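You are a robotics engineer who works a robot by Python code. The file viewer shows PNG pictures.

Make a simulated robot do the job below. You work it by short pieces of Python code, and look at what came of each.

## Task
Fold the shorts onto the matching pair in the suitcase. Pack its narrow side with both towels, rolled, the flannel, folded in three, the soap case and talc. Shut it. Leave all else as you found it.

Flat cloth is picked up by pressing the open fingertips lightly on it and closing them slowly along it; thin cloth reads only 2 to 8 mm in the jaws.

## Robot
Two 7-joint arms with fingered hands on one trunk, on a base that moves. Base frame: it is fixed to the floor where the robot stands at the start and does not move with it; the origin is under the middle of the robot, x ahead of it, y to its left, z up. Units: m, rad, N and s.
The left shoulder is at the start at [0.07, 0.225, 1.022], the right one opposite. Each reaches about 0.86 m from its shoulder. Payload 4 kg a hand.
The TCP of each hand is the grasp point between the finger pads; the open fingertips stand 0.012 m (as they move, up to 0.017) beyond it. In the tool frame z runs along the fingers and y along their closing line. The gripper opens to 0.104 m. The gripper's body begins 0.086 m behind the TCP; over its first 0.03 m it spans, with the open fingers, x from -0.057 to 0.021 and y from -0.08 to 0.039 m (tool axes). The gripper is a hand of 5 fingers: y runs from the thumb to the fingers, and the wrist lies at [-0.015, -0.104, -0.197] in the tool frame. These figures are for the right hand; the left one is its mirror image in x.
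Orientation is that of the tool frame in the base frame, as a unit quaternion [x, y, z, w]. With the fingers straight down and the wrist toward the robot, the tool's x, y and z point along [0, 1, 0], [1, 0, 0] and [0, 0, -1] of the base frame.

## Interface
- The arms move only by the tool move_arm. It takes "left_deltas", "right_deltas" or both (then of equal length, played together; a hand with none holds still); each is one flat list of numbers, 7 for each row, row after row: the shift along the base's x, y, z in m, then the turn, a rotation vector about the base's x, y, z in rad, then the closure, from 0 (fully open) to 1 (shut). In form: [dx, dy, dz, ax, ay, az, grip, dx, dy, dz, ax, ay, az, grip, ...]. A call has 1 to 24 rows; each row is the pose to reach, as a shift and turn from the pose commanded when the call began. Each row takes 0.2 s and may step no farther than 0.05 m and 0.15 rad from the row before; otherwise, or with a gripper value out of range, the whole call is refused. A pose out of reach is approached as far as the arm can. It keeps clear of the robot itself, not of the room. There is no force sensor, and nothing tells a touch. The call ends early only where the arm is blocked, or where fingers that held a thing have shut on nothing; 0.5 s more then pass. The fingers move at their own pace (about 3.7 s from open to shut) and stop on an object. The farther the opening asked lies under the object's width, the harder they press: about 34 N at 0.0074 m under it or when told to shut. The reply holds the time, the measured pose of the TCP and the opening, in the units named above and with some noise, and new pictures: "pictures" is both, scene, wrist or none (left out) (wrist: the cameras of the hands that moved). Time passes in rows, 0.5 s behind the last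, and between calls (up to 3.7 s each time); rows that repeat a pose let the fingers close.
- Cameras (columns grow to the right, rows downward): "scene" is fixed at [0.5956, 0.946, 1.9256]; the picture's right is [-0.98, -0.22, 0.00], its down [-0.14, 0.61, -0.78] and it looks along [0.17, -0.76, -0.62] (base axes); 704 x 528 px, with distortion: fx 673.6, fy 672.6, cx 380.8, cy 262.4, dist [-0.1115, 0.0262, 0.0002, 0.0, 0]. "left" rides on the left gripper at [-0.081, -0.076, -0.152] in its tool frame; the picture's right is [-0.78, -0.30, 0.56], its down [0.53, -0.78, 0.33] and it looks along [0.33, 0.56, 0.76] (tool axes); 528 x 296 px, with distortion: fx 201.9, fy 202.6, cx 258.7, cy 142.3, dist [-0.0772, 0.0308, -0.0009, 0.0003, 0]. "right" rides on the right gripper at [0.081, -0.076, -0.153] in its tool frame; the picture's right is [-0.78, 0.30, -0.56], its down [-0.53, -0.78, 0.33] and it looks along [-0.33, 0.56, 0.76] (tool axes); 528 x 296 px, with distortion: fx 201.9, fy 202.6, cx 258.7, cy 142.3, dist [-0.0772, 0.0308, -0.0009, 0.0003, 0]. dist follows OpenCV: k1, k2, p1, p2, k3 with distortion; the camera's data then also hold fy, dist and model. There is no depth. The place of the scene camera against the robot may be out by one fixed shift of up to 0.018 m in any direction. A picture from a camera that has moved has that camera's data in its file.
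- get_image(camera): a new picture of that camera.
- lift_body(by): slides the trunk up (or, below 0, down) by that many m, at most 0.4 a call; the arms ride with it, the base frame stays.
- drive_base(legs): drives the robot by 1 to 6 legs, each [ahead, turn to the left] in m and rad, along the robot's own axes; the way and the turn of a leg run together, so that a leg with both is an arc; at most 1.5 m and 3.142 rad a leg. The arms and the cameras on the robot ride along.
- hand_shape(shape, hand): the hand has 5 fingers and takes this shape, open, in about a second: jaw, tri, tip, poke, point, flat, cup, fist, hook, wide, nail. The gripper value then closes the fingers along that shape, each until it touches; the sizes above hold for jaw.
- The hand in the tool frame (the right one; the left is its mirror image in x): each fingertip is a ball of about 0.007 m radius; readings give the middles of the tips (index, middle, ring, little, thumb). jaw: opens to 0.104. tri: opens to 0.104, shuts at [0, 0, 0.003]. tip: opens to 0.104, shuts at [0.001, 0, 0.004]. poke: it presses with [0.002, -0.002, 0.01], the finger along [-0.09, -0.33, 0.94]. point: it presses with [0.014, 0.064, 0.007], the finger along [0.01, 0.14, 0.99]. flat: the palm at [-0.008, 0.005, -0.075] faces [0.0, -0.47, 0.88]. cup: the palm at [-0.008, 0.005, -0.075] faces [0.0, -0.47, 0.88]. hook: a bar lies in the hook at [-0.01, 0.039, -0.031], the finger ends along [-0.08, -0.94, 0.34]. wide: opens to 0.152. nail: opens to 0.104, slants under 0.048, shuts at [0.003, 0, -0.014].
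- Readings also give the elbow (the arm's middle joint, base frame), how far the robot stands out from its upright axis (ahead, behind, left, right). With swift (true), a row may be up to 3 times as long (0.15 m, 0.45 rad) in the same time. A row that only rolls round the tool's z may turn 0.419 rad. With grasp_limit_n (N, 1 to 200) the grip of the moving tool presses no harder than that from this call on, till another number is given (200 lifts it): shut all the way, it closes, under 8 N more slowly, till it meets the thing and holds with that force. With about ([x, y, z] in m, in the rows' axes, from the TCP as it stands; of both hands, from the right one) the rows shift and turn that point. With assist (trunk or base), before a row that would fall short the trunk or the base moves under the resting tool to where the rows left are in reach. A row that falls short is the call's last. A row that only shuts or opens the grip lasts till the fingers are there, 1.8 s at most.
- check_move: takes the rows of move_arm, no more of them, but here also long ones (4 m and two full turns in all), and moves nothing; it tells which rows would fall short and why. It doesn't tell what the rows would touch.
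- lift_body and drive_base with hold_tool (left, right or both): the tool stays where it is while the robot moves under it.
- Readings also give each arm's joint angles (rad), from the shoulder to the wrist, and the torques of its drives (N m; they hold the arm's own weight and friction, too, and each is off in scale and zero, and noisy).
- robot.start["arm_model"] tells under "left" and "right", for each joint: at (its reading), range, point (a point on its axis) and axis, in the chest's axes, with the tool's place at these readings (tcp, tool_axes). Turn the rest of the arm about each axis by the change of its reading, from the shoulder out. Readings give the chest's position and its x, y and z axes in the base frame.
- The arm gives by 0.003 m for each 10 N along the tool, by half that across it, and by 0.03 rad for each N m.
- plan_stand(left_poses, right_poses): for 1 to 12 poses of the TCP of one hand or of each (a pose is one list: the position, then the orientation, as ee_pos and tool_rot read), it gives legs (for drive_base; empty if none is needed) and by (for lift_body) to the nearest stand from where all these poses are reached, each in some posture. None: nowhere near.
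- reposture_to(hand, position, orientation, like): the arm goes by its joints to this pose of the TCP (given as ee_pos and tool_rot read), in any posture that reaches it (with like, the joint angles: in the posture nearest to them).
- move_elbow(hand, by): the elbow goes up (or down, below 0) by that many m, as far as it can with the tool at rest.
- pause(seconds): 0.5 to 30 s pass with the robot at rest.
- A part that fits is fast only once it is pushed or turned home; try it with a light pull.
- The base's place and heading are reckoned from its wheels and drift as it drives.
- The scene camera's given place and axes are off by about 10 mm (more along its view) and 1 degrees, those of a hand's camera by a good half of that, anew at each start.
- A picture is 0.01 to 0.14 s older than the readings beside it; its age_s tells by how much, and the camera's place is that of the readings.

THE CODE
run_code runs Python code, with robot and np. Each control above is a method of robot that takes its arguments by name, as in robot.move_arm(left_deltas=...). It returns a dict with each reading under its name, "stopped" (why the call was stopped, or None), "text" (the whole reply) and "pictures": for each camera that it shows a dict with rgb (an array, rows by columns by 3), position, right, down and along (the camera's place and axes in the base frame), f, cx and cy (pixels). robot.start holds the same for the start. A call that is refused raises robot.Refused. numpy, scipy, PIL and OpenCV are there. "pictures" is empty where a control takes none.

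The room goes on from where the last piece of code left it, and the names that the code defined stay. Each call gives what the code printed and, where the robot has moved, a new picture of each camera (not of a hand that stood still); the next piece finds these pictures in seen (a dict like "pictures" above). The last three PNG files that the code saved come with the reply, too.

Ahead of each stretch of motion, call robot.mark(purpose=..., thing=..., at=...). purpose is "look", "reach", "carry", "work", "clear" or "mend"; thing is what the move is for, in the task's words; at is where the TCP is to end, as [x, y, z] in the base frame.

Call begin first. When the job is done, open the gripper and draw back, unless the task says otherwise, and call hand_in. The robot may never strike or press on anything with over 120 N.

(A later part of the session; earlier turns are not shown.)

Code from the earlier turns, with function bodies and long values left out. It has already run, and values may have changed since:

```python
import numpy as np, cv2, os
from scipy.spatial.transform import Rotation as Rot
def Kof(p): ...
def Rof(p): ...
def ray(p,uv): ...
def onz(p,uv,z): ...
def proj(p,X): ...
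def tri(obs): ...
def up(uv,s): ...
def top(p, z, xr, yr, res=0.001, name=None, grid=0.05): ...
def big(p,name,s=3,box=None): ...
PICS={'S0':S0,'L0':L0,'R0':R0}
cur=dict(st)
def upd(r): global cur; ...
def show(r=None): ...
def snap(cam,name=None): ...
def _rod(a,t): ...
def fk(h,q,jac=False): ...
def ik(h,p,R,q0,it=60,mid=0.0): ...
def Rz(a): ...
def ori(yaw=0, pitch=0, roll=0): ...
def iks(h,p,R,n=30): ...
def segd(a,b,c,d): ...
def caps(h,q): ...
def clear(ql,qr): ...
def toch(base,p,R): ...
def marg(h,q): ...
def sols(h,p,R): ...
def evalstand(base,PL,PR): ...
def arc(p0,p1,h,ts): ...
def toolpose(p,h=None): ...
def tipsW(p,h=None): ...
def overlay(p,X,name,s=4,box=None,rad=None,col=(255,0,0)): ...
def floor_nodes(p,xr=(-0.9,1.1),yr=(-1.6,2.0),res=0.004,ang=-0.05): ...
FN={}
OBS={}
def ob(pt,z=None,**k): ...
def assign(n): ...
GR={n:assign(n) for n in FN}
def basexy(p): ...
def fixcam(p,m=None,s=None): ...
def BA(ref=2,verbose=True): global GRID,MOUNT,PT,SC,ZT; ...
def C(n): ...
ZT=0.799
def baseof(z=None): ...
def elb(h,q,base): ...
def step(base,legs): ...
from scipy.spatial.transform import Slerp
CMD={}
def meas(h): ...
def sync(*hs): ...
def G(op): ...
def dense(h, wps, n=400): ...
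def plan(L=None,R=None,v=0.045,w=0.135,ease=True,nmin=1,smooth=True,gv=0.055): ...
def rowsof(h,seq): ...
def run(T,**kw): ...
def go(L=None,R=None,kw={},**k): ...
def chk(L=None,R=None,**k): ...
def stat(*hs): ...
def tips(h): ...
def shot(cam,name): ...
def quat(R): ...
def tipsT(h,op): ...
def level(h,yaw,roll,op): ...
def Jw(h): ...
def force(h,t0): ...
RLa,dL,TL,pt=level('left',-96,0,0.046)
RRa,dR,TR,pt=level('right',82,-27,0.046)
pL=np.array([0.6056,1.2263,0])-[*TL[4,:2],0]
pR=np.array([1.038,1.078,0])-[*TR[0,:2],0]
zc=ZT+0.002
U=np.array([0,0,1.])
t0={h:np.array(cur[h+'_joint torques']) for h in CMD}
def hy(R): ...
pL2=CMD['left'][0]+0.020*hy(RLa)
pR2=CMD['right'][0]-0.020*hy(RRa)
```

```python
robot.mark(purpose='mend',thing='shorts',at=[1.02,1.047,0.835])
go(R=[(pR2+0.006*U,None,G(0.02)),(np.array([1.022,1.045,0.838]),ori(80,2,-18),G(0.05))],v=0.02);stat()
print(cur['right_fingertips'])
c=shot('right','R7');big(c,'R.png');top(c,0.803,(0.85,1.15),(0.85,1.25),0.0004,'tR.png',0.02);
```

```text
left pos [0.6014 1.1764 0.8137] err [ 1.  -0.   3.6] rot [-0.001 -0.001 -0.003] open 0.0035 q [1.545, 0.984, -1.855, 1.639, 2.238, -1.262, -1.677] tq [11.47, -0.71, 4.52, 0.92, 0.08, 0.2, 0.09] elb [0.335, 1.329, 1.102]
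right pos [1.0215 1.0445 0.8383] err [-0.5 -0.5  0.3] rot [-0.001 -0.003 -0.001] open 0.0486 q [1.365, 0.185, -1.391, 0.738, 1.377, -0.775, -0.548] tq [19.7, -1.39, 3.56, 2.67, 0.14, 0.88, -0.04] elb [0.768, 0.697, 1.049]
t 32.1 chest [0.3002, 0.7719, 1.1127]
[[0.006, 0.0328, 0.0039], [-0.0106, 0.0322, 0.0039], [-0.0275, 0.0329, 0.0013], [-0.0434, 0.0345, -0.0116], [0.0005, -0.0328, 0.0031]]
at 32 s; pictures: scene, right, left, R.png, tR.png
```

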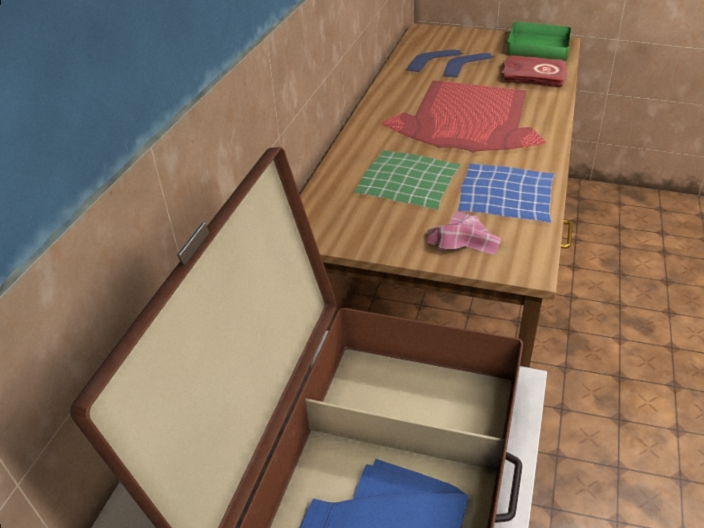

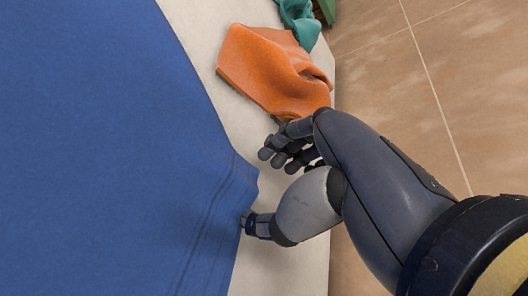

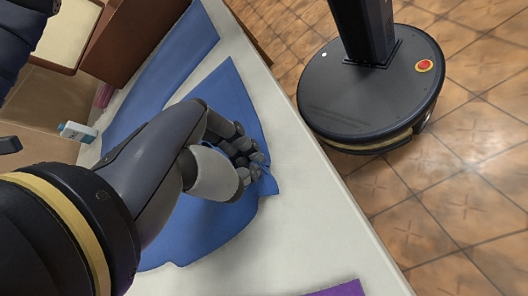

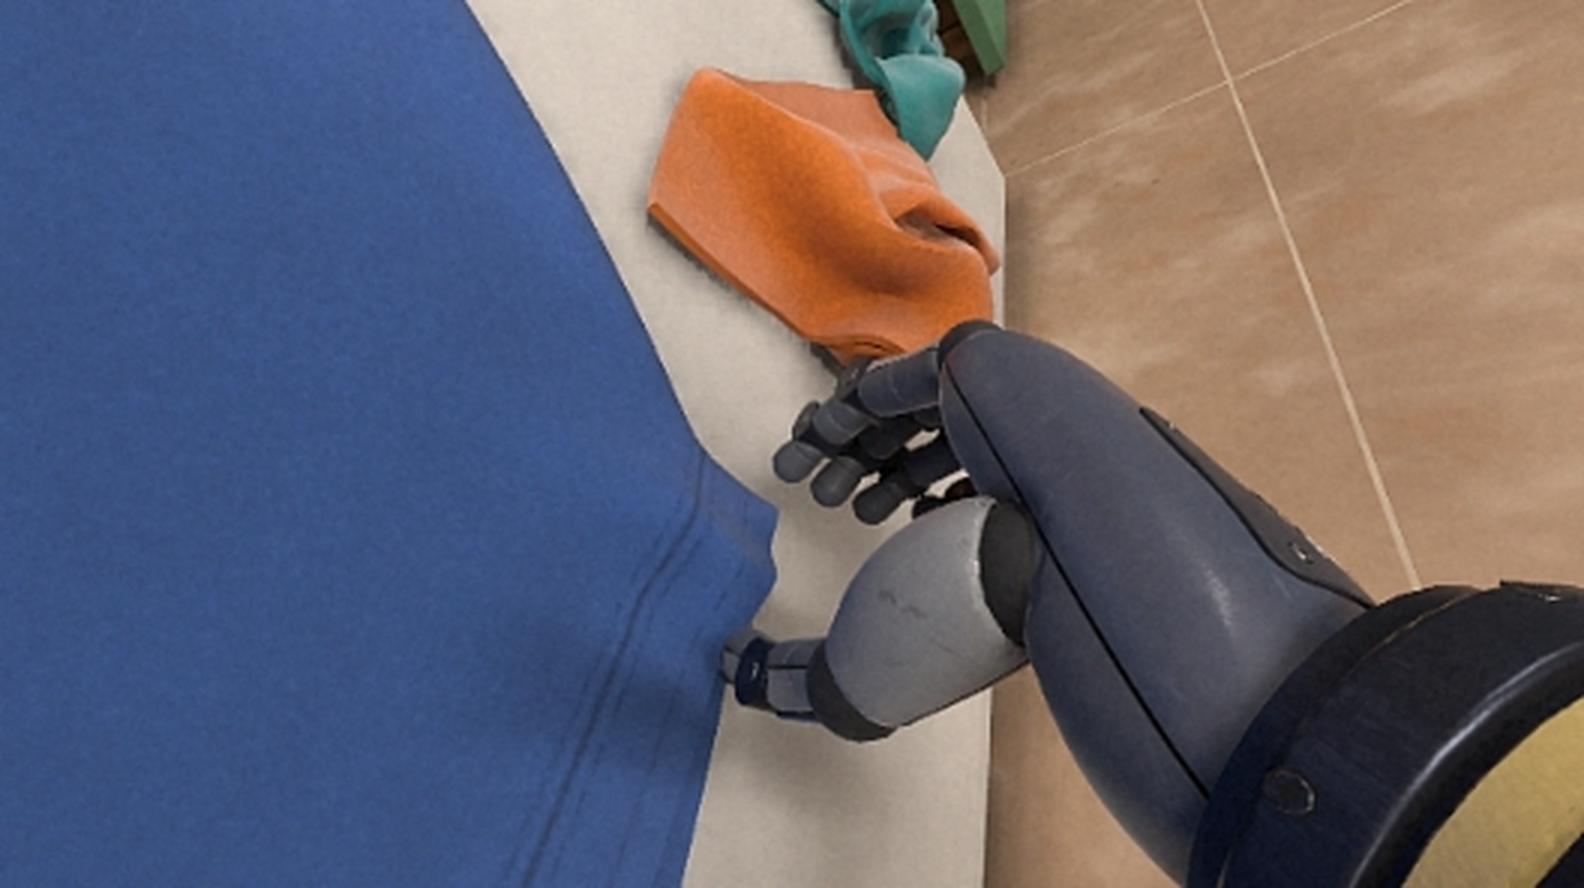

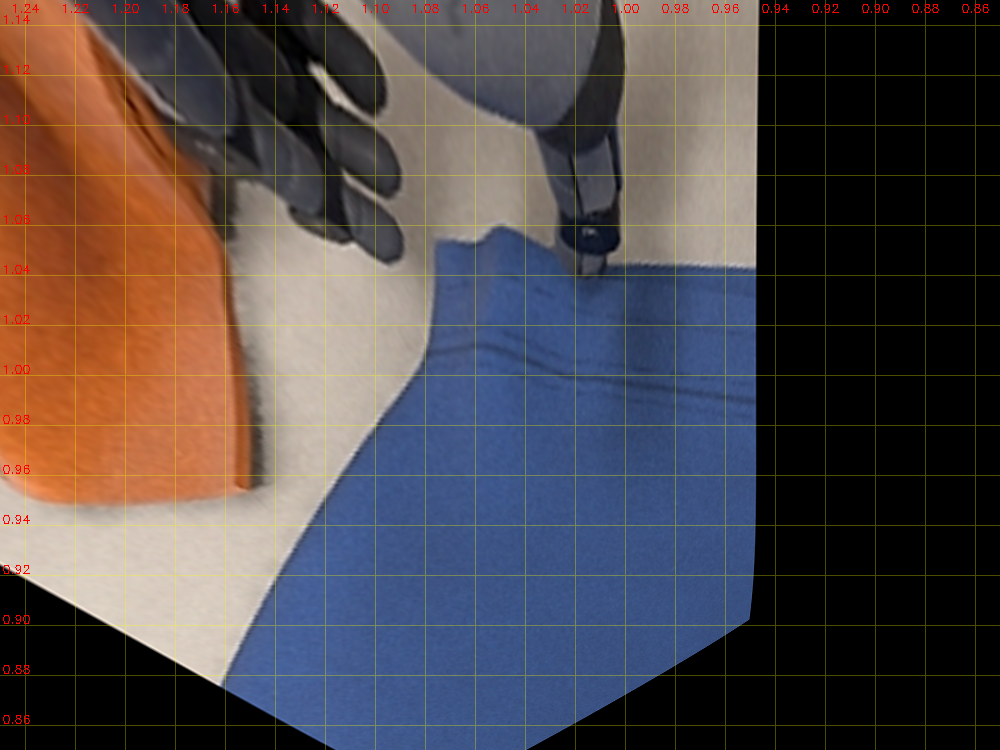

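```python
print(cur['left_fingertips'])
RRa,dR,TR,pt=level('right',80,-15,0.05)
pR=np.array([1.020,1.070,0])-[*TR[0,:2],0];zc=0.803;pR[2]=zc+dR;print(pR,pt)
print(sols('right',*toch(baseof(),pR,RRa)))
robot.mark(purpose='mend',thing='shorts',at=pR.tolist())
go(R=[(pR+0.008*U,RRa,G(0.05)),(pR-0.002*U,)],v=0.008);stat('right')
pR2=CMD['right'][0]-0.012*hy(RRa)
go(R=[(pR2,None,1.0)],gv=0.04,ease=False,kw=dict(grasp_limit_n=10));stat()
print(cur['right_fingertips'],cur['left_fingertips'])
big(shot('right','R8'),'R.png',4,(130,60,400,296))
```

```text
[[-0.0057, 0.0118, 0.004], [0.0116, 0.0109, 0.0032], [0.0273, 0.0047, -0.0004], [0.0423, 0.0064, -0.0123], [0.0019, 0.0005, -0.0011]]
[1.0194 1.0373 0.814 ] 2.599999999999948
[array([ 1.2639,  0.1667, -1.1793,  0.6896,  1.289 , -0.8271, -0.6507]), array([ 1.4557,  0.1857, -1.7683,  0.6907,  1.8377, -0.6254, -0.6475]), array([ 1.4282,  0.1888, -1.6847,  0.6883,  1.7532, -0.6541, -0.6391])]
right pos [1.0188 1.0368 0.8149] err [-0.6 -0.5  2.9] rot [-0.004 -0.004 -0.006] open 0.0491 q [1.335, 0.19, -1.405, 0.702, 1.466, -0.752, -0.611] tq [17.19, -0.52, 2.54, 2.34, -0.01, 0.41, 0.03] elb [0.767, 0.695, 1.039]
t 33.6 chest [0.2995, 0.7717, 1.1124]
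left pos [0.6013 1.1764 0.8137] err [ 0.9 -0.   3.6] rot [-0.001 -0.003 -0.003] open 0.0035 q [1.546, 0.986, -1.855, 1.639, 2.238, -1.26, -1.677] tq [11.53, -0.89, 4.75, 1.06, 0.18, 0.08, 0.12] elb [0.335, 1.329, 1.102]
right pos [1.017  1.0252 0.8146] err [-0.5 -0.2  2.6] rot [ 0.    -0.006 -0.005] open 0.0098 q [1.328, 0.248, -1.41, 0.787, 1.445, -0.749, -0.569] tq [16.76, 0.59, 3.0, 1.71, -0.03, 0.18, -0.16] elb [0.772, 0.677, 1.038]
t 38.2 chest [0.2998, 0.7718, 1.1123]
[[0.0061, 0.012, 0.0043], [-0.0109, 0.0129, 0.0041], [-0.027, 0.0087, 0.0008], [-0.0441, 0.0098, -0.0116], [0.0015, -0.0061, 0.0008]] [[-0.0057, 0.0118, 0.004], [0.0116, 0.0109, 0.0032], [0.0273, 0.0047, -0.0004], [0.0423, 0.0064, -0.0123], [0.0019, 0.0005, -0.0011]]
at 38 s; pictures: scene, right, R.png
```

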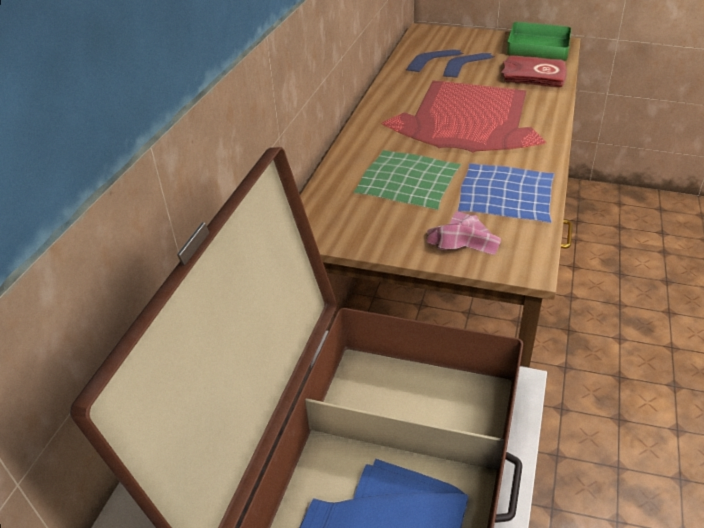

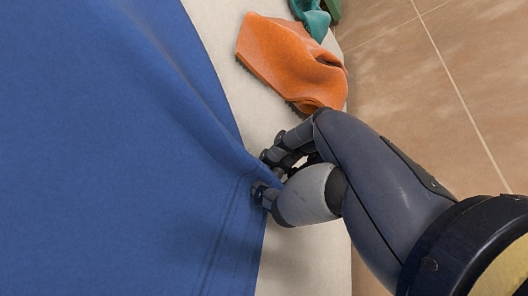

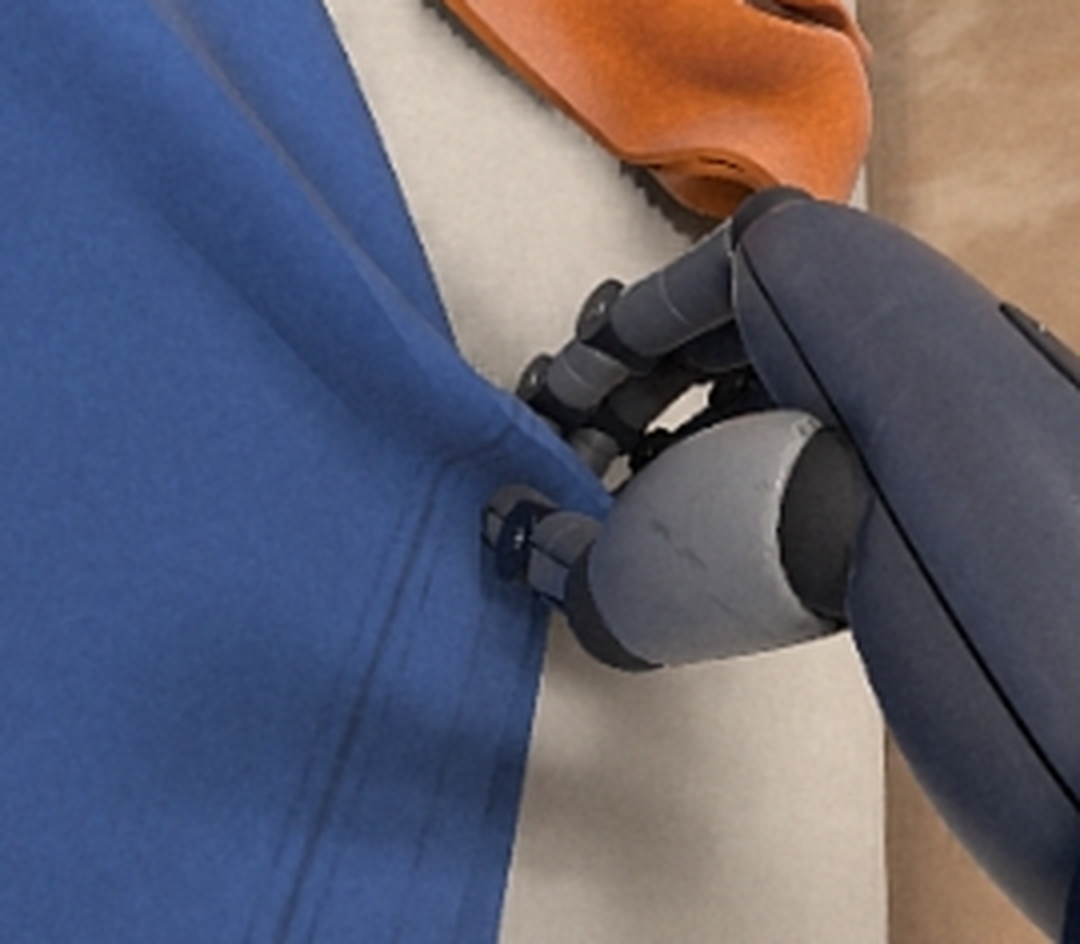

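```python
ex=np.array([np.cos(-0.064),np.sin(-0.064),0]);ey=np.array([-ex[1],ex[0],0])
def foldpt(p0,p1,h,a):  # a in 0..pi
    p=p0+(p1-p0)*(1-np.cos(a))/2;return p+U*h*np.sin(a)
A0=CMD['left'][0].copy();A1=np.array([0.570,0.680,0.828]);B0=CMD['right'][0].copy();B1=np.array([1.003,0.784,0.824])
def sl(Ra,Rb,t): return Slerp([0,1],Rot.from_matrix([Ra,Rb]))(t).as_matrix()
RLb=ori(-88,0,0);RRb=ori(88,7,-15)
As=np.linspace(0,np.pi,13)[1:]
WL=[(foldpt(A0,A1,0.195,a),sl(RLa,RLb,a/np.pi)) for a in As];WR=[(foldpt(B0,B1,0.092,a),sl(RRa,RRb,a/np.pi)) for a in As]
chk(L=WL,R=WR,v=0.035)
robot.mark(purpose='work',thing='shorts',at=A1.tolist())
go(L=WL[:7],R=WR[:7],v=0.035);stat()
big(shot('left','L9'),'L.png');big(shot('right','R9'),'R.png')
```

```text
21 rows: every row is in reach
left fingertips at the last pose, as now bent (base frame): [[0.565, 0.669, 0.824], [0.582, 0.67, 0.824], [0.598, 0.676, 0.828], [0.613, 0.676, 0.84], [0.573, 0.679, 0.829]]
right fingertips at the last pose, as now bent (base frame): [[0.998, 0.796, 0.82], [1.015, 0.796, 0.825], [1.029, 0.791, 0.831], [1.041, 0.791, 0.848], [1.002, 0.778, 0.822]]
left pos [0.5819 0.8636 1.0091] err [ 0.6 -0.4 -0.6] rot [ 0.003  0.004 -0.001] open 0.0034 q [2.03, 0.476, -1.716, 2.128, 2.311, -0.852, -0.597] tq [13.51, -1.17, 7.13, -0.43, 0.64, 0.73, 0.23] elb [0.458, 1.242, 1.244]
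right pos [1.0082 0.8732 0.9086] err [-0.2 -0.3  0.2] rot [ 0.005 -0.005 -0.001] open 0.0098 q [1.367, 0.77, -1.299, 1.342, 1.587, -0.902, -0.651] tq [16.43, 0.86, 5.34, 1.93, 0.23, 1.01, -0.06] elb [0.774, 0.508, 1.068]
t 41.3 chest [0.301, 0.7725, 1.113]
at 42 s; pictures: scene, right, left, L.png, R.png
```

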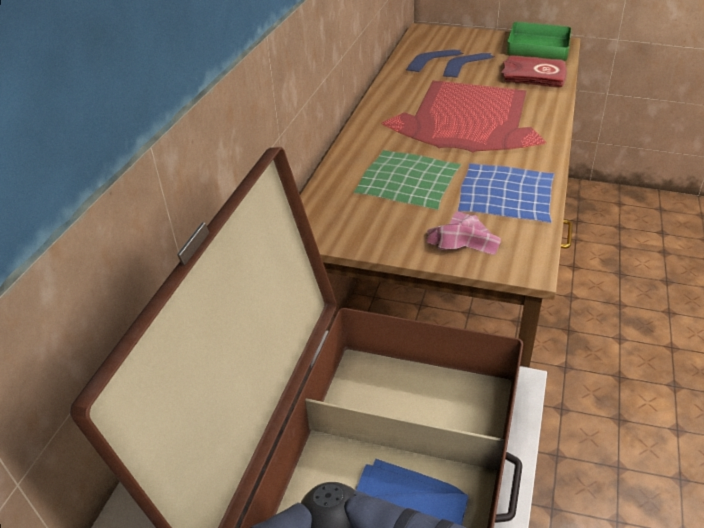

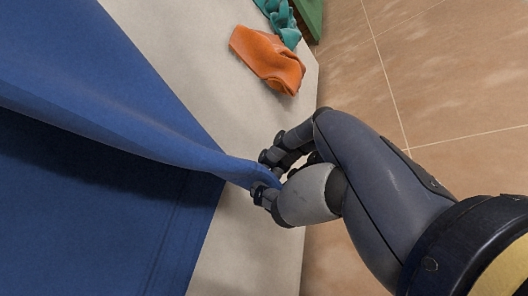

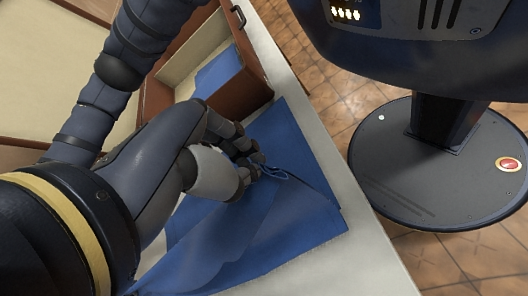

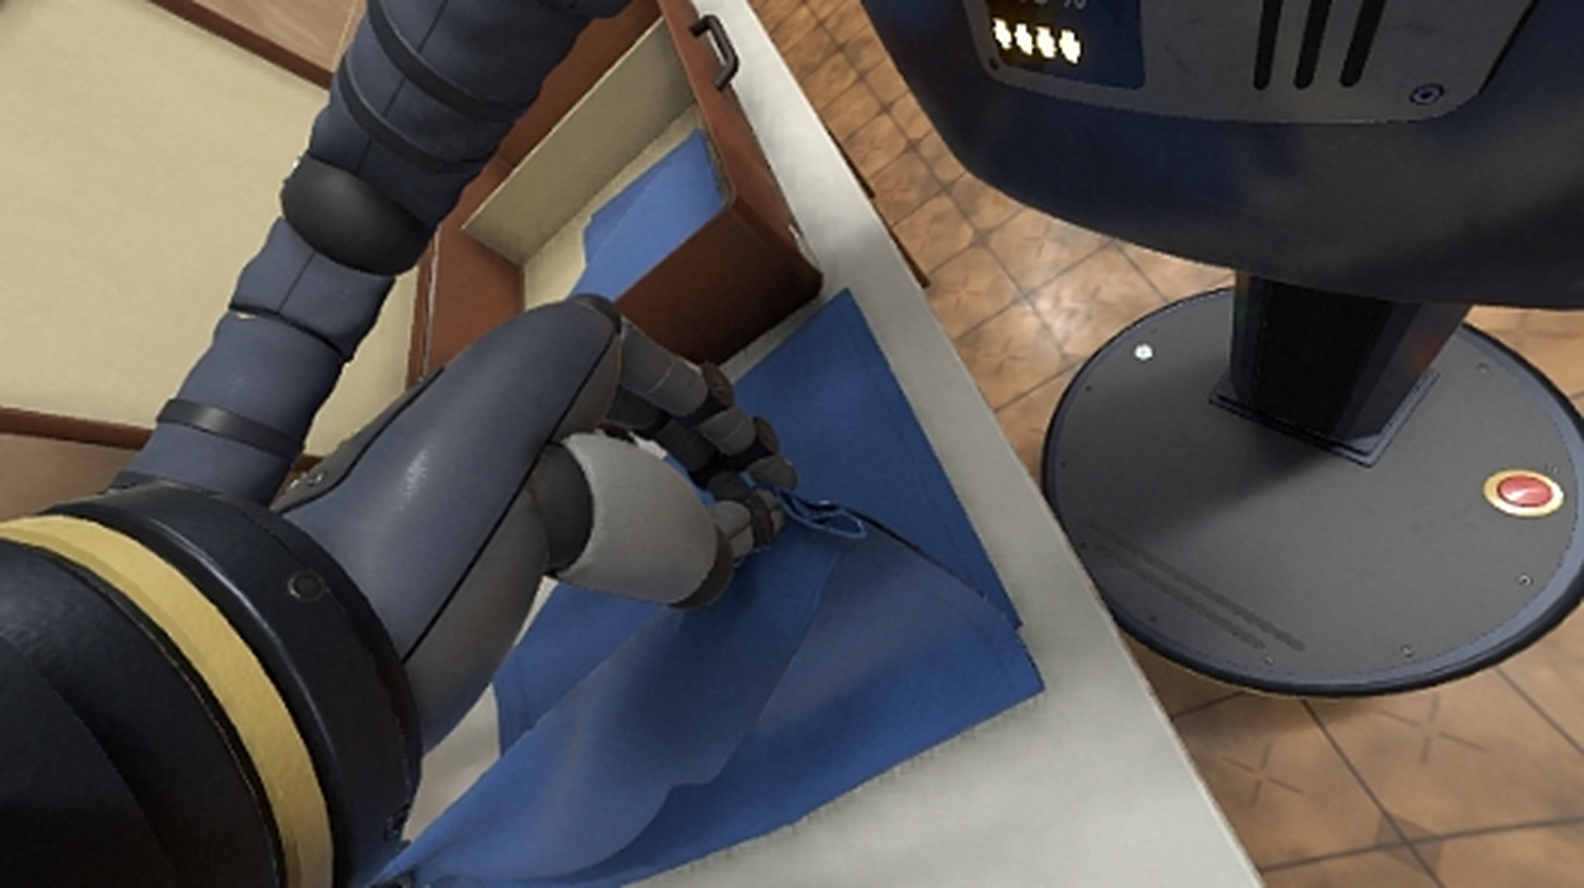

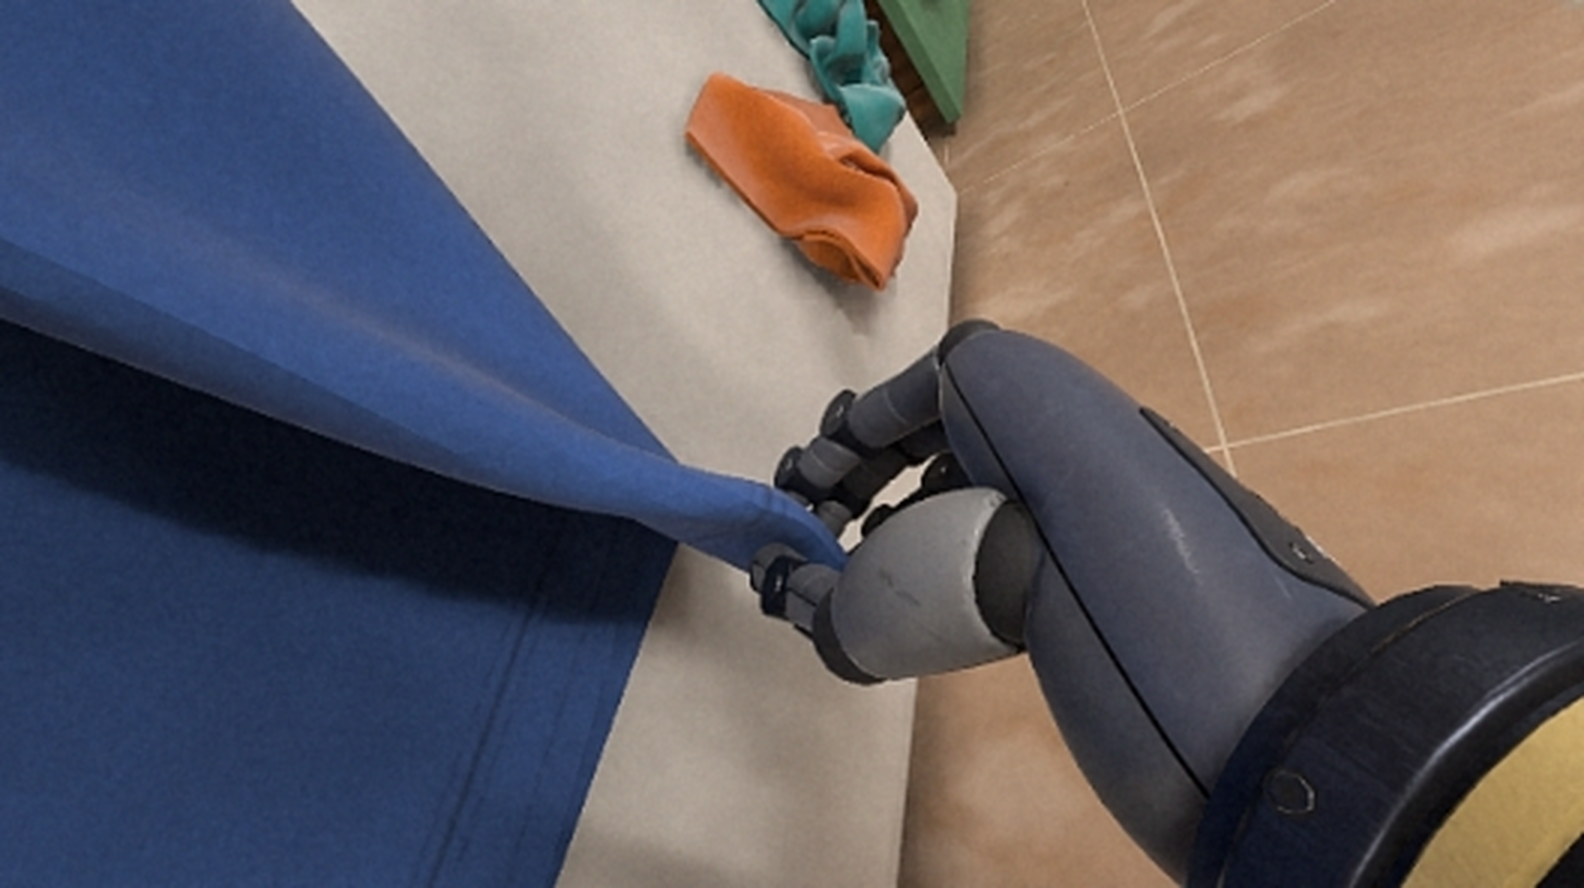

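```python
go(L=WL[7:],R=WR[7:],v=0.035);stat()
big(shot('left','L10'),'L.png');big(shot('right','R10'),'R.png')
```

```text
left pos [0.5708 0.6796 0.8279] err [ 0.8 -0.4 -0.1] rot [0.002 0.    0.001] open 0.0034 q [1.766, -0.208, -1.965, 1.948, 1.415, -0.466, 0.272] tq [12.51, 0.07, 7.41, 0.87, 0.21, 0.54, 0.2] elb [0.59, 1.061, 1.166]
right pos [1.0029 0.7834 0.8238] err [-0.1 -0.6 -0.2] rot [-0.002 -0.001 -0.004] open 0.0098 q [1.136, 0.958, -1.232, 1.377, 1.778, -0.801, -1.009] tq [13.9, 4.01, 5.18, 2.89, 0.54, 0.73, 0.04] elb [0.741, 0.444, 1.031]
t 44.3 chest [0.3007, 0.772, 1.1115]
at 44 s; pictures: scene, right, left, L.png, R.png
```

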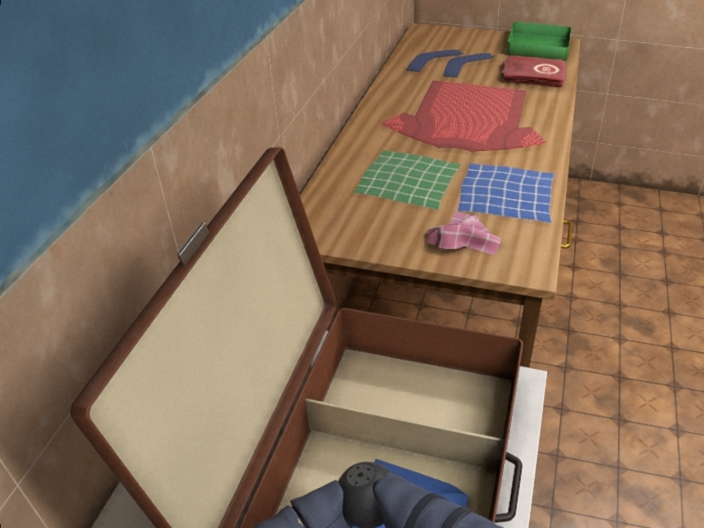

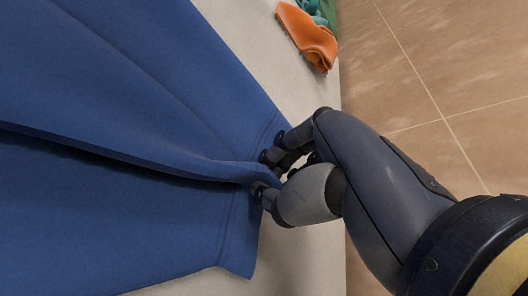

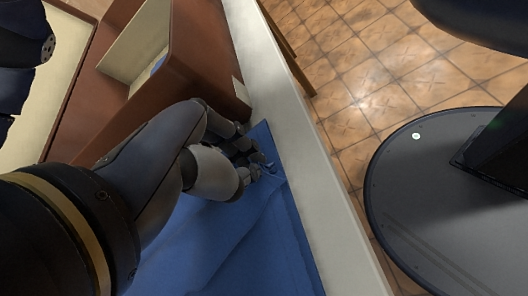

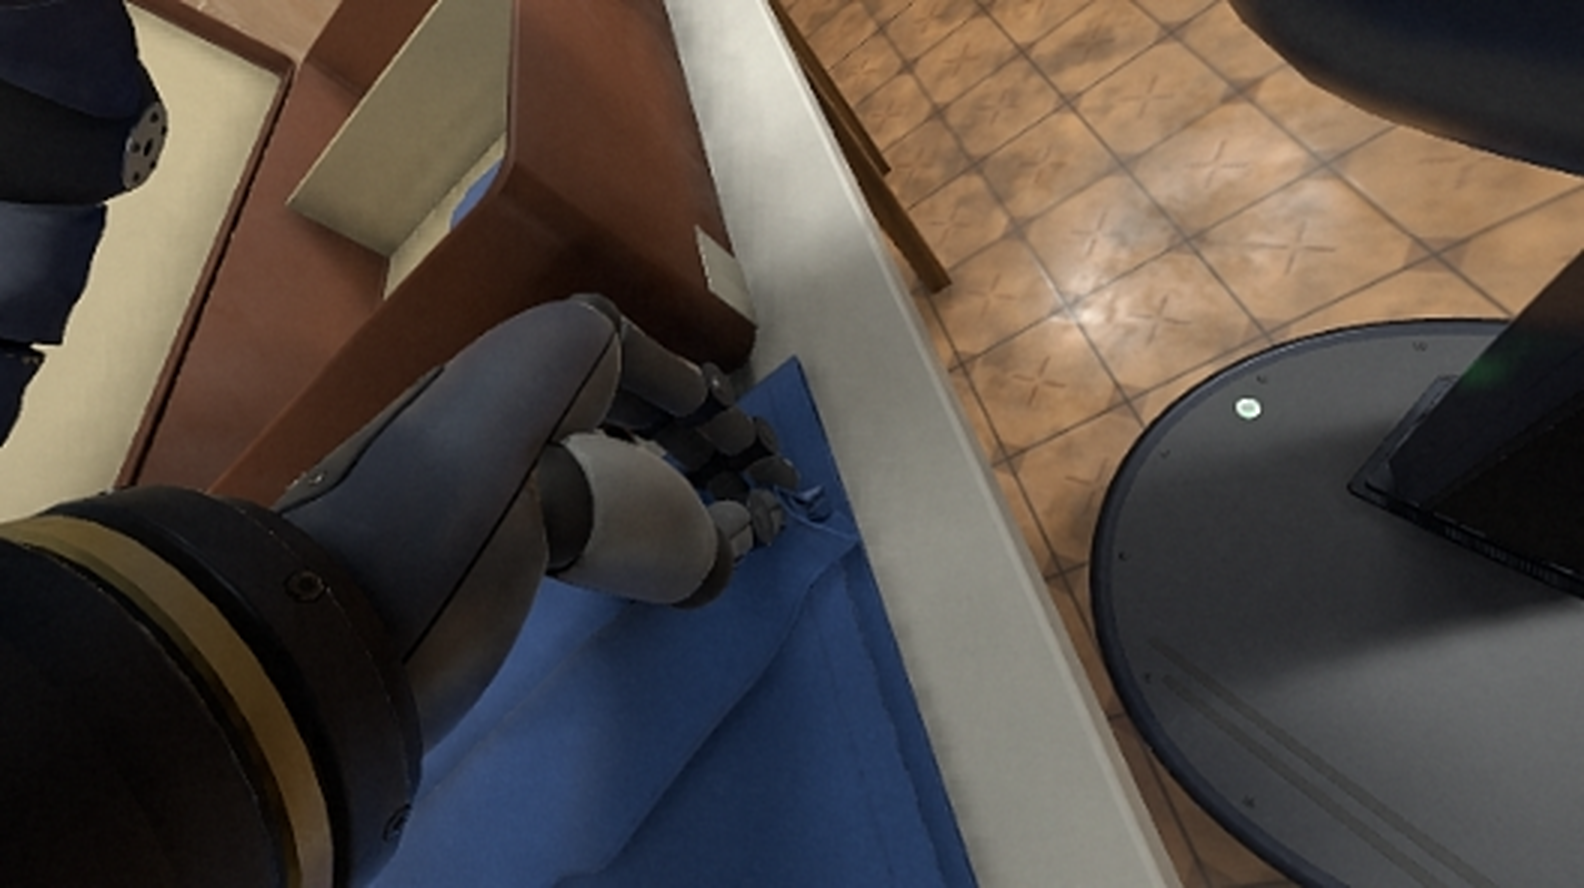

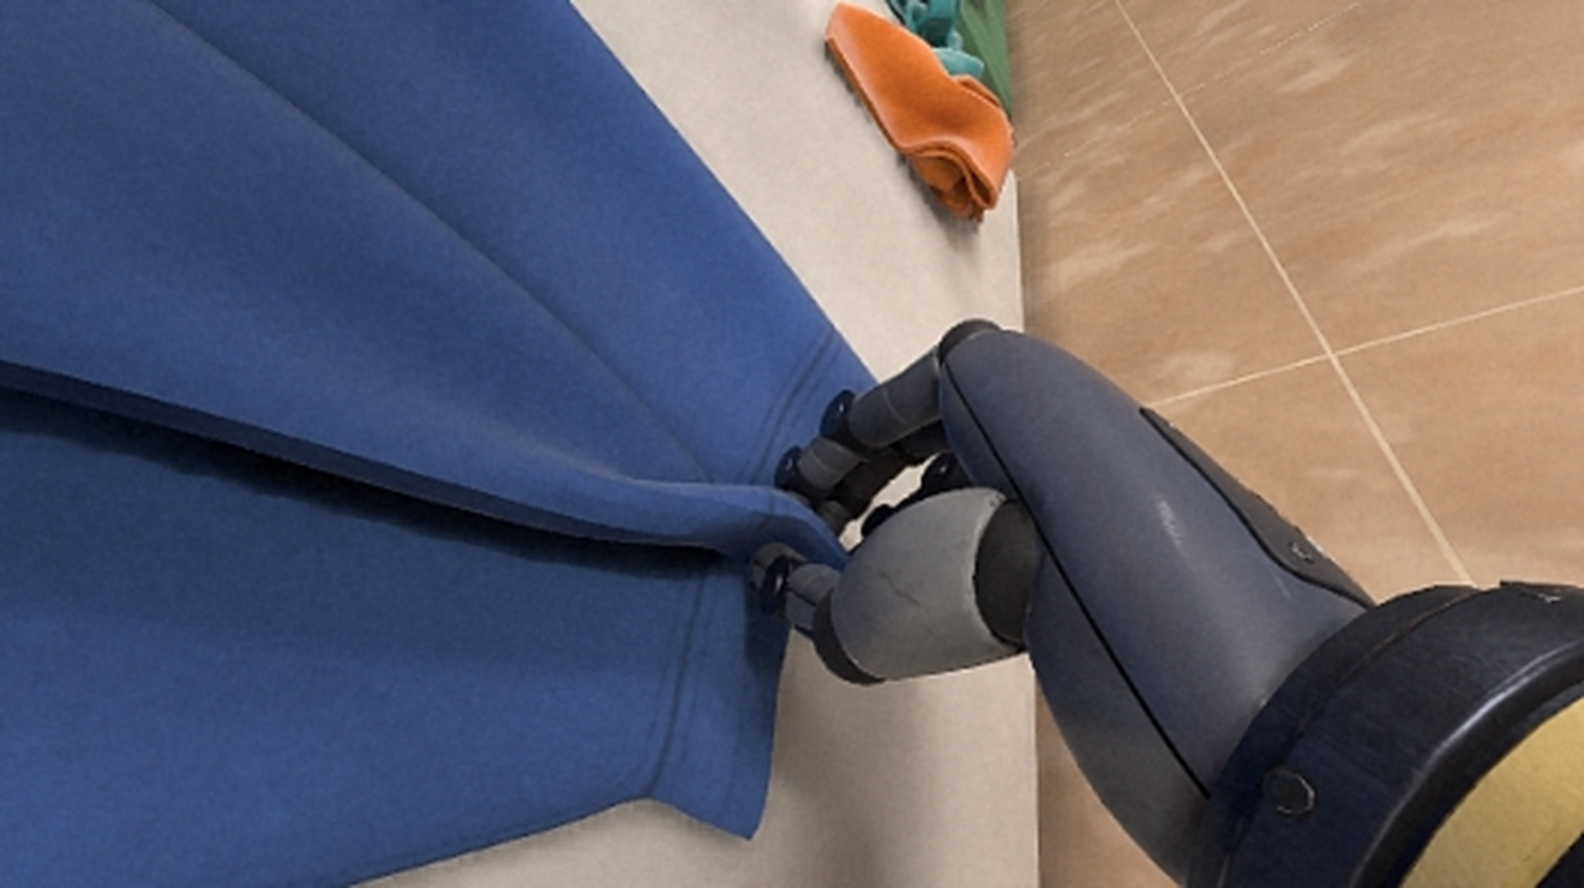

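```python
top(C('R10'),0.808,(0.5,1.1),(0.55,1.05),0.0006,'tR.png',0.05);top(C('L10'),0.808,(0.5,1.1),(0.55,1.05),0.0006,'tL.png',0.05);
```

```text
at 44 s; pictures: tR.png, tL.png
```

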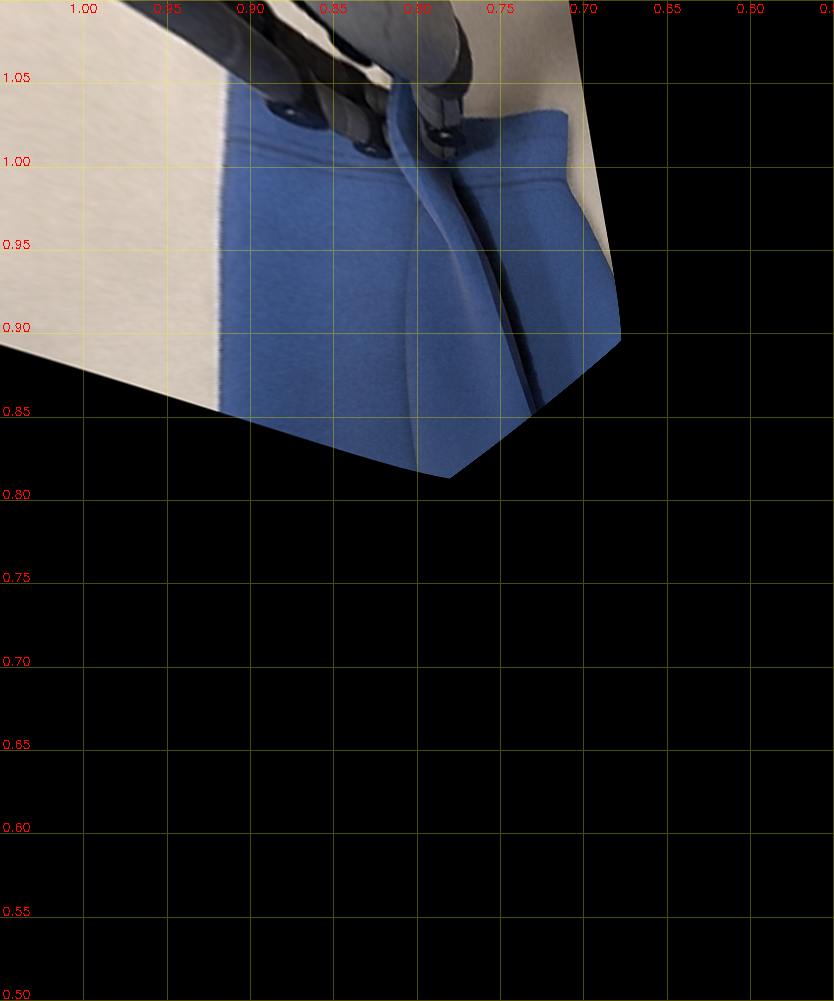

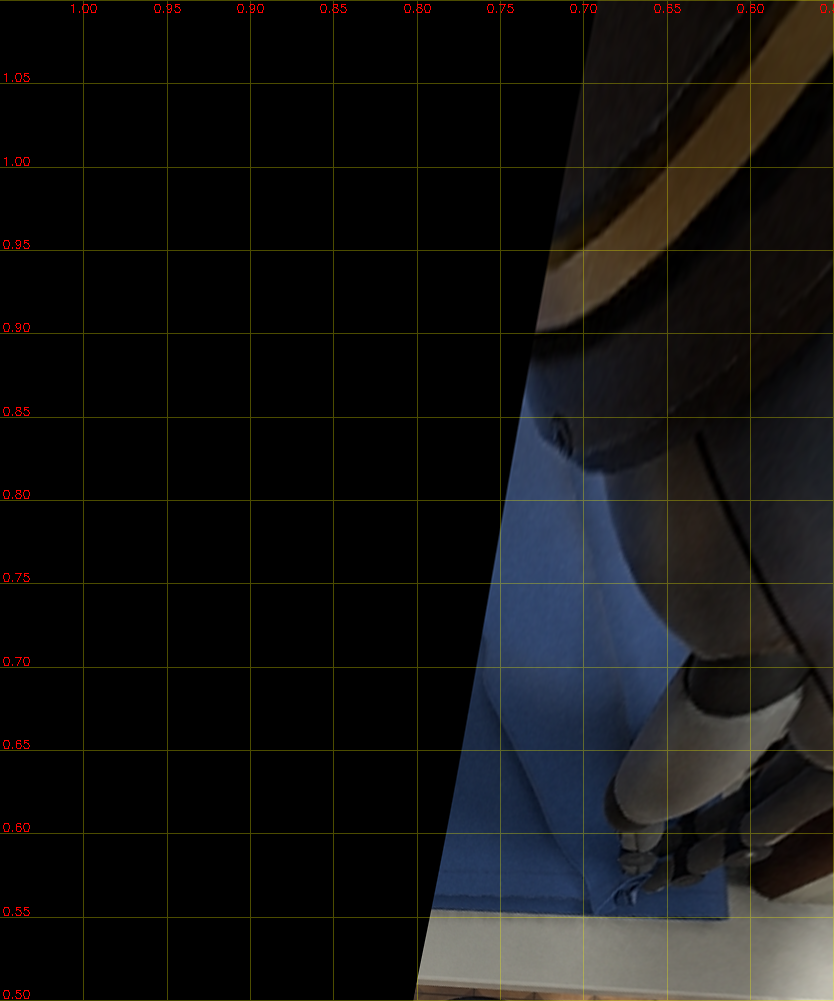

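```python
robot.mark(purpose='work',thing='shorts',at=[0.570,0.655,0.824])
go(L=[((0.569,0.670,0.826),None,1.0),((0.569,0.656,0.824),ori(-88,5,0),G(0.028))],R=[((1.002,0.762,0.823),ori(82,2,-15),1.0),((0.999,0.742,0.822),ori(72,-2,-15),G(0.032))],v=0.012,w=0.06);stat()
big(shot('left','L11'),'L.png');big(shot('right','R11'),'R.png')
```

```text
left pos [0.5698 0.6559 0.8238] err [ 0.8 -0.1 -0.2] rot [0.001 0.004 0.003] open 0.0274 q [1.407, -0.131, -1.789, 1.92, 1.239, -0.721, 0.169] tq [13.41, -2.5, 8.32, 2.1, 0.18, 0.7, 0.22] elb [0.584, 1.085, 1.055]
right pos [0.9981 0.7419 0.8225] err [-0.9 -0.1  0.5] rot [ 0.002 -0.    -0.007] open 0.0323 q [1.234, 1.04, -1.377, 1.552, 1.367, -0.81, -0.375] tq [12.42, 2.82, 4.54, 2.03, 0.01, 0.73, -0.08] elb [0.734, 0.424, 1.055]
t 46.7 chest [0.3006, 0.7722, 1.1121]
at 47 s; pictures: scene, right, left, L.png, R.png
```

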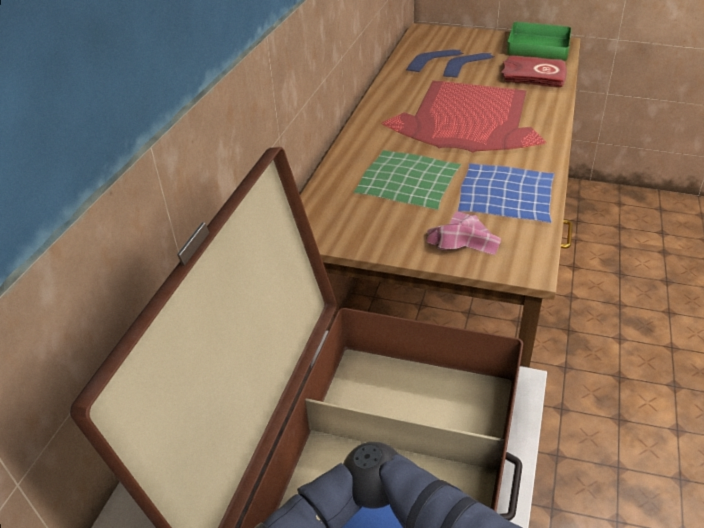

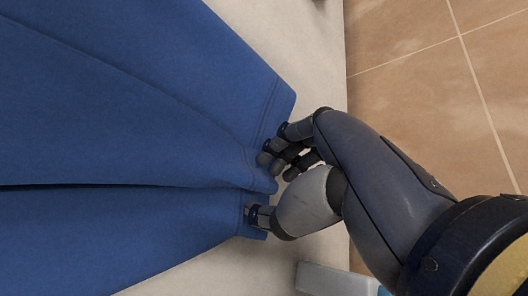

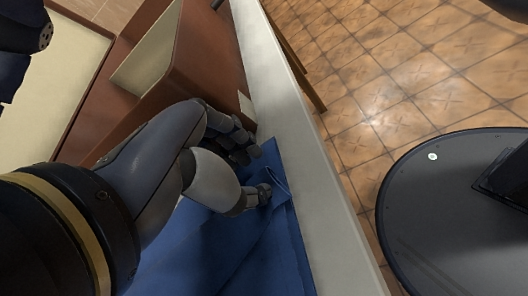

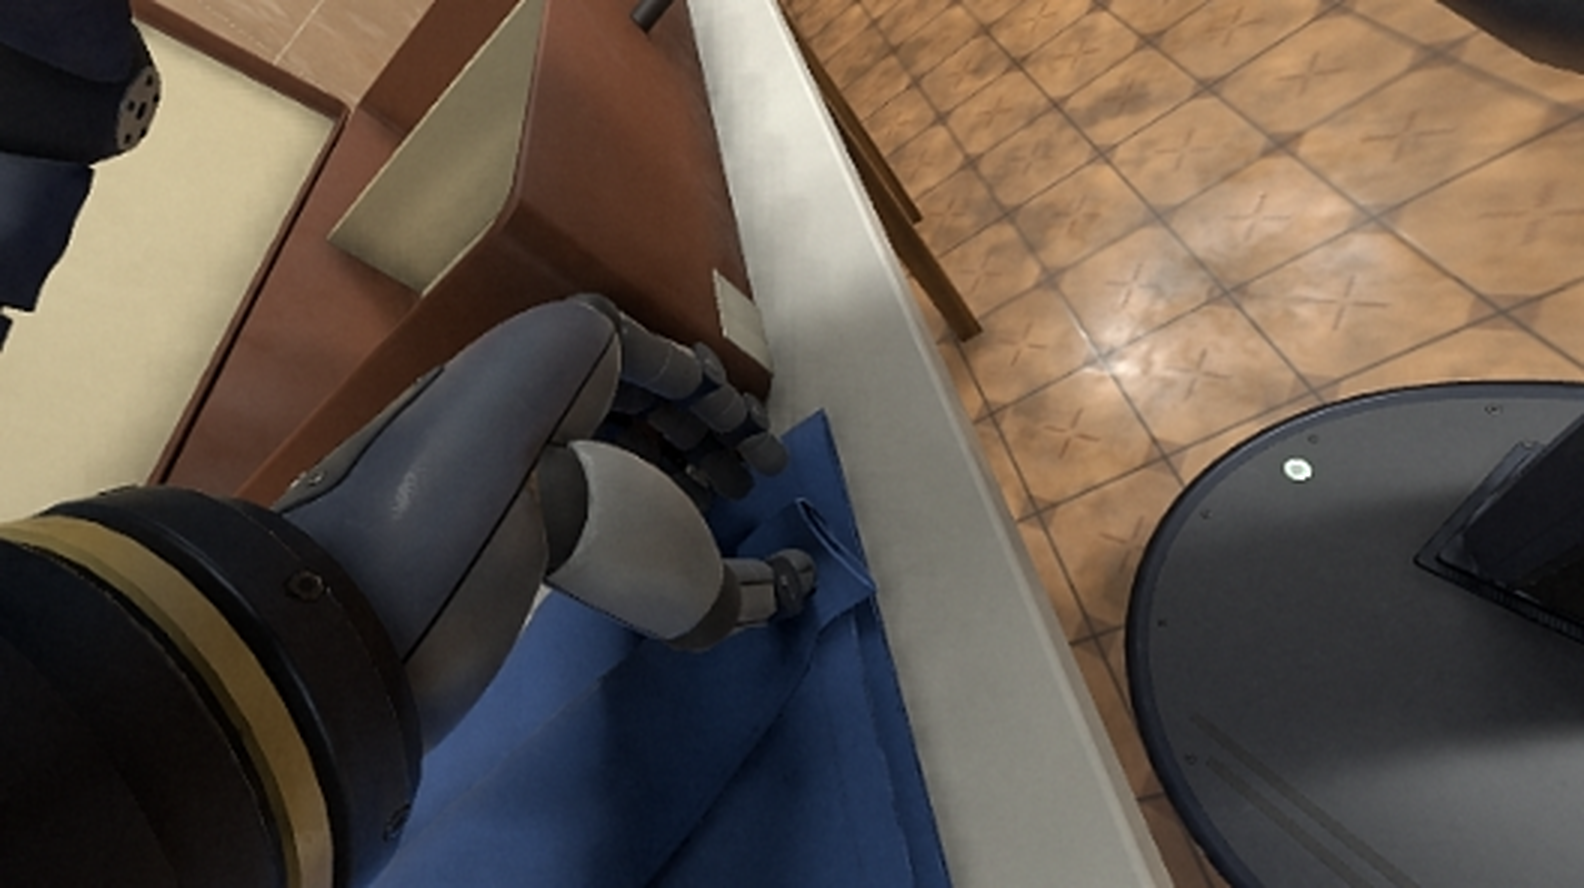

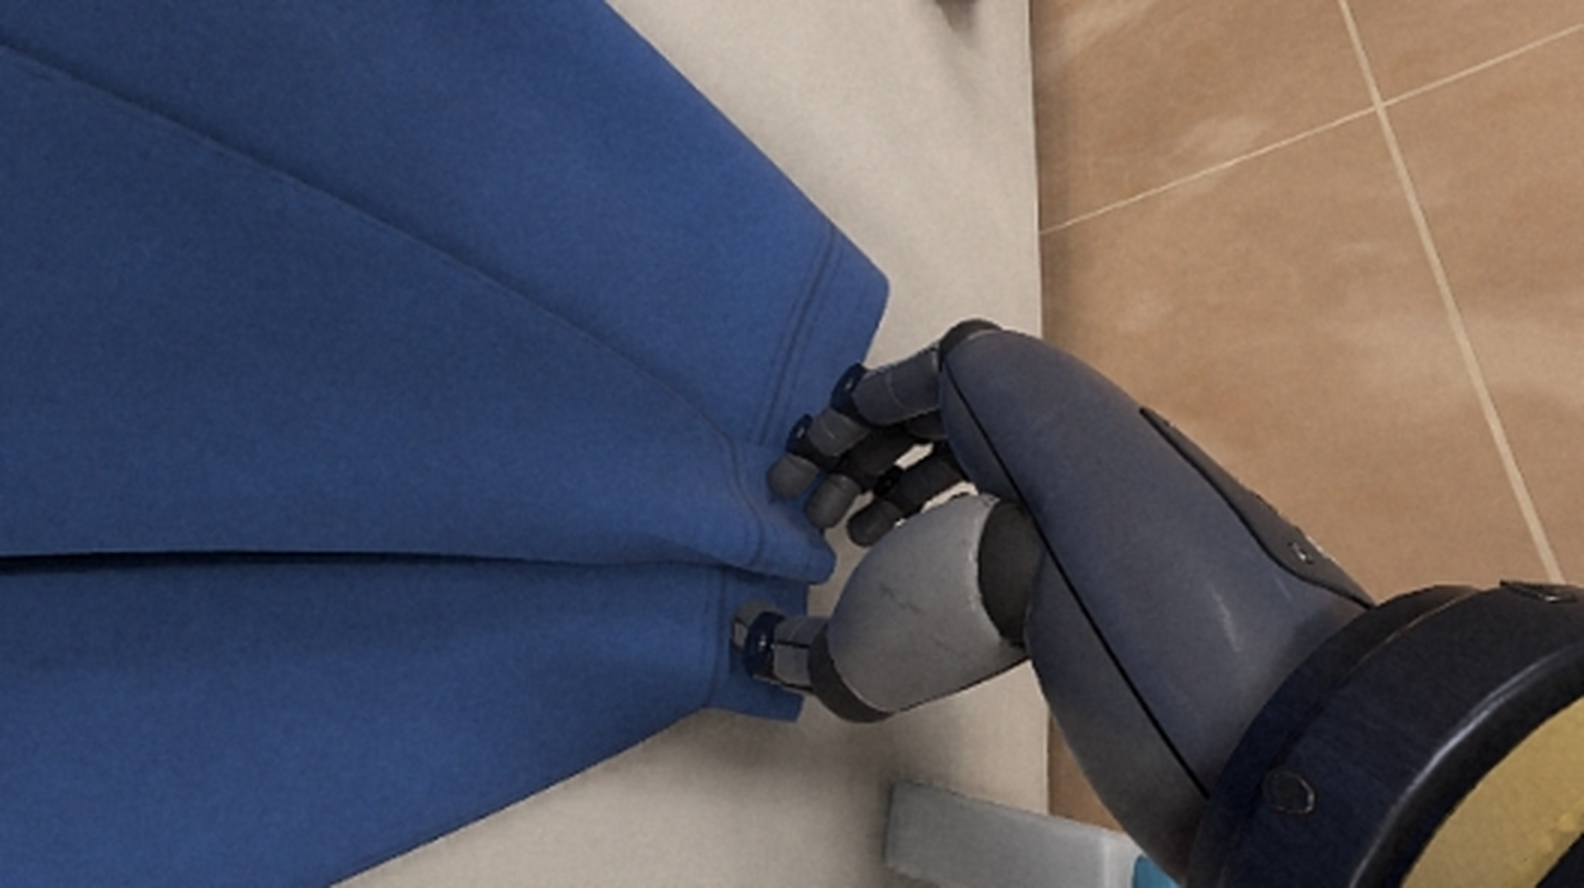

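```python
robot.mark(purpose='mend',thing='shorts',at=[0.78,0.78,0.85])
L=[((0.572,0.668,0.85),None,G(0.028)),((0.66,0.74,0.88),ori(-90,2,0),G(0.02)),((0.77,0.78,0.86),ori(-90,1,0),G(0.012))]
R=[((0.995,0.745,0.85),None,G(0.034)),((0.97,0.75,0.96),ori(66,-2,-10),G(0.045)),((0.96,0.73,1.08),ori(60,-5,0),G(0.06))]
chk(L=L,R=R)
go(L=L,R=R);stat()
big(shot('right','R12'),'R.png')
top(C('R12'),0.808,(0.5,1.1),(0.55,1.05),0.0006,'tR.png',0.05);top(shot('left','L12'),0.808,(0.5,1.1),(0.55,1.05),0.0006,'tL.png',0.05);
```

```text
8 rows: every row is in reach
left fingertips at the last pose, as now bent (base frame): [[0.765, 0.759, 0.856], [0.782, 0.759, 0.856], [0.798, 0.759, 0.86], [0.814, 0.756, 0.872], [0.771, 0.802, 0.856]]
right fingertips at the last pose, as now bent (base frame): [[0.967, 0.754, 1.074], [0.981, 0.744, 1.074], [0.995, 0.737, 1.077], [1.011, 0.732, 1.09], [0.948, 0.709, 1.079]]
left pos [0.7709 0.78   0.8596] err [ 0.9  0.  -0.4] rot [-0.001  0.002 -0.004] open 0.0126 q [1.367, -0.035, -1.477, 1.297, 1.801, -1.117, -0.792] tq [19.28, -1.76, 7.83, 1.9, 0.68, 0.66, 0.25] elb [0.574, 1.114, 1.047]
right pos [0.9599 0.7299 1.0808] err [-0.1 -0.1  0.8] rot [-0.004 -0.002 -0.001] open 0.0595 q [1.707, 0.991, -1.216, 1.461, 1.658, -1.492, -0.106] tq [12.95, -2.31, 5.2, 0.6, 0.23, 0.71, -0.03] elb [0.748, 0.44, 1.145]
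t 48.8 chest [0.3008, 0.7721, 1.1119]
at 49 s; pictures: scene, right, left, R.png, tR.png, tL.png
```

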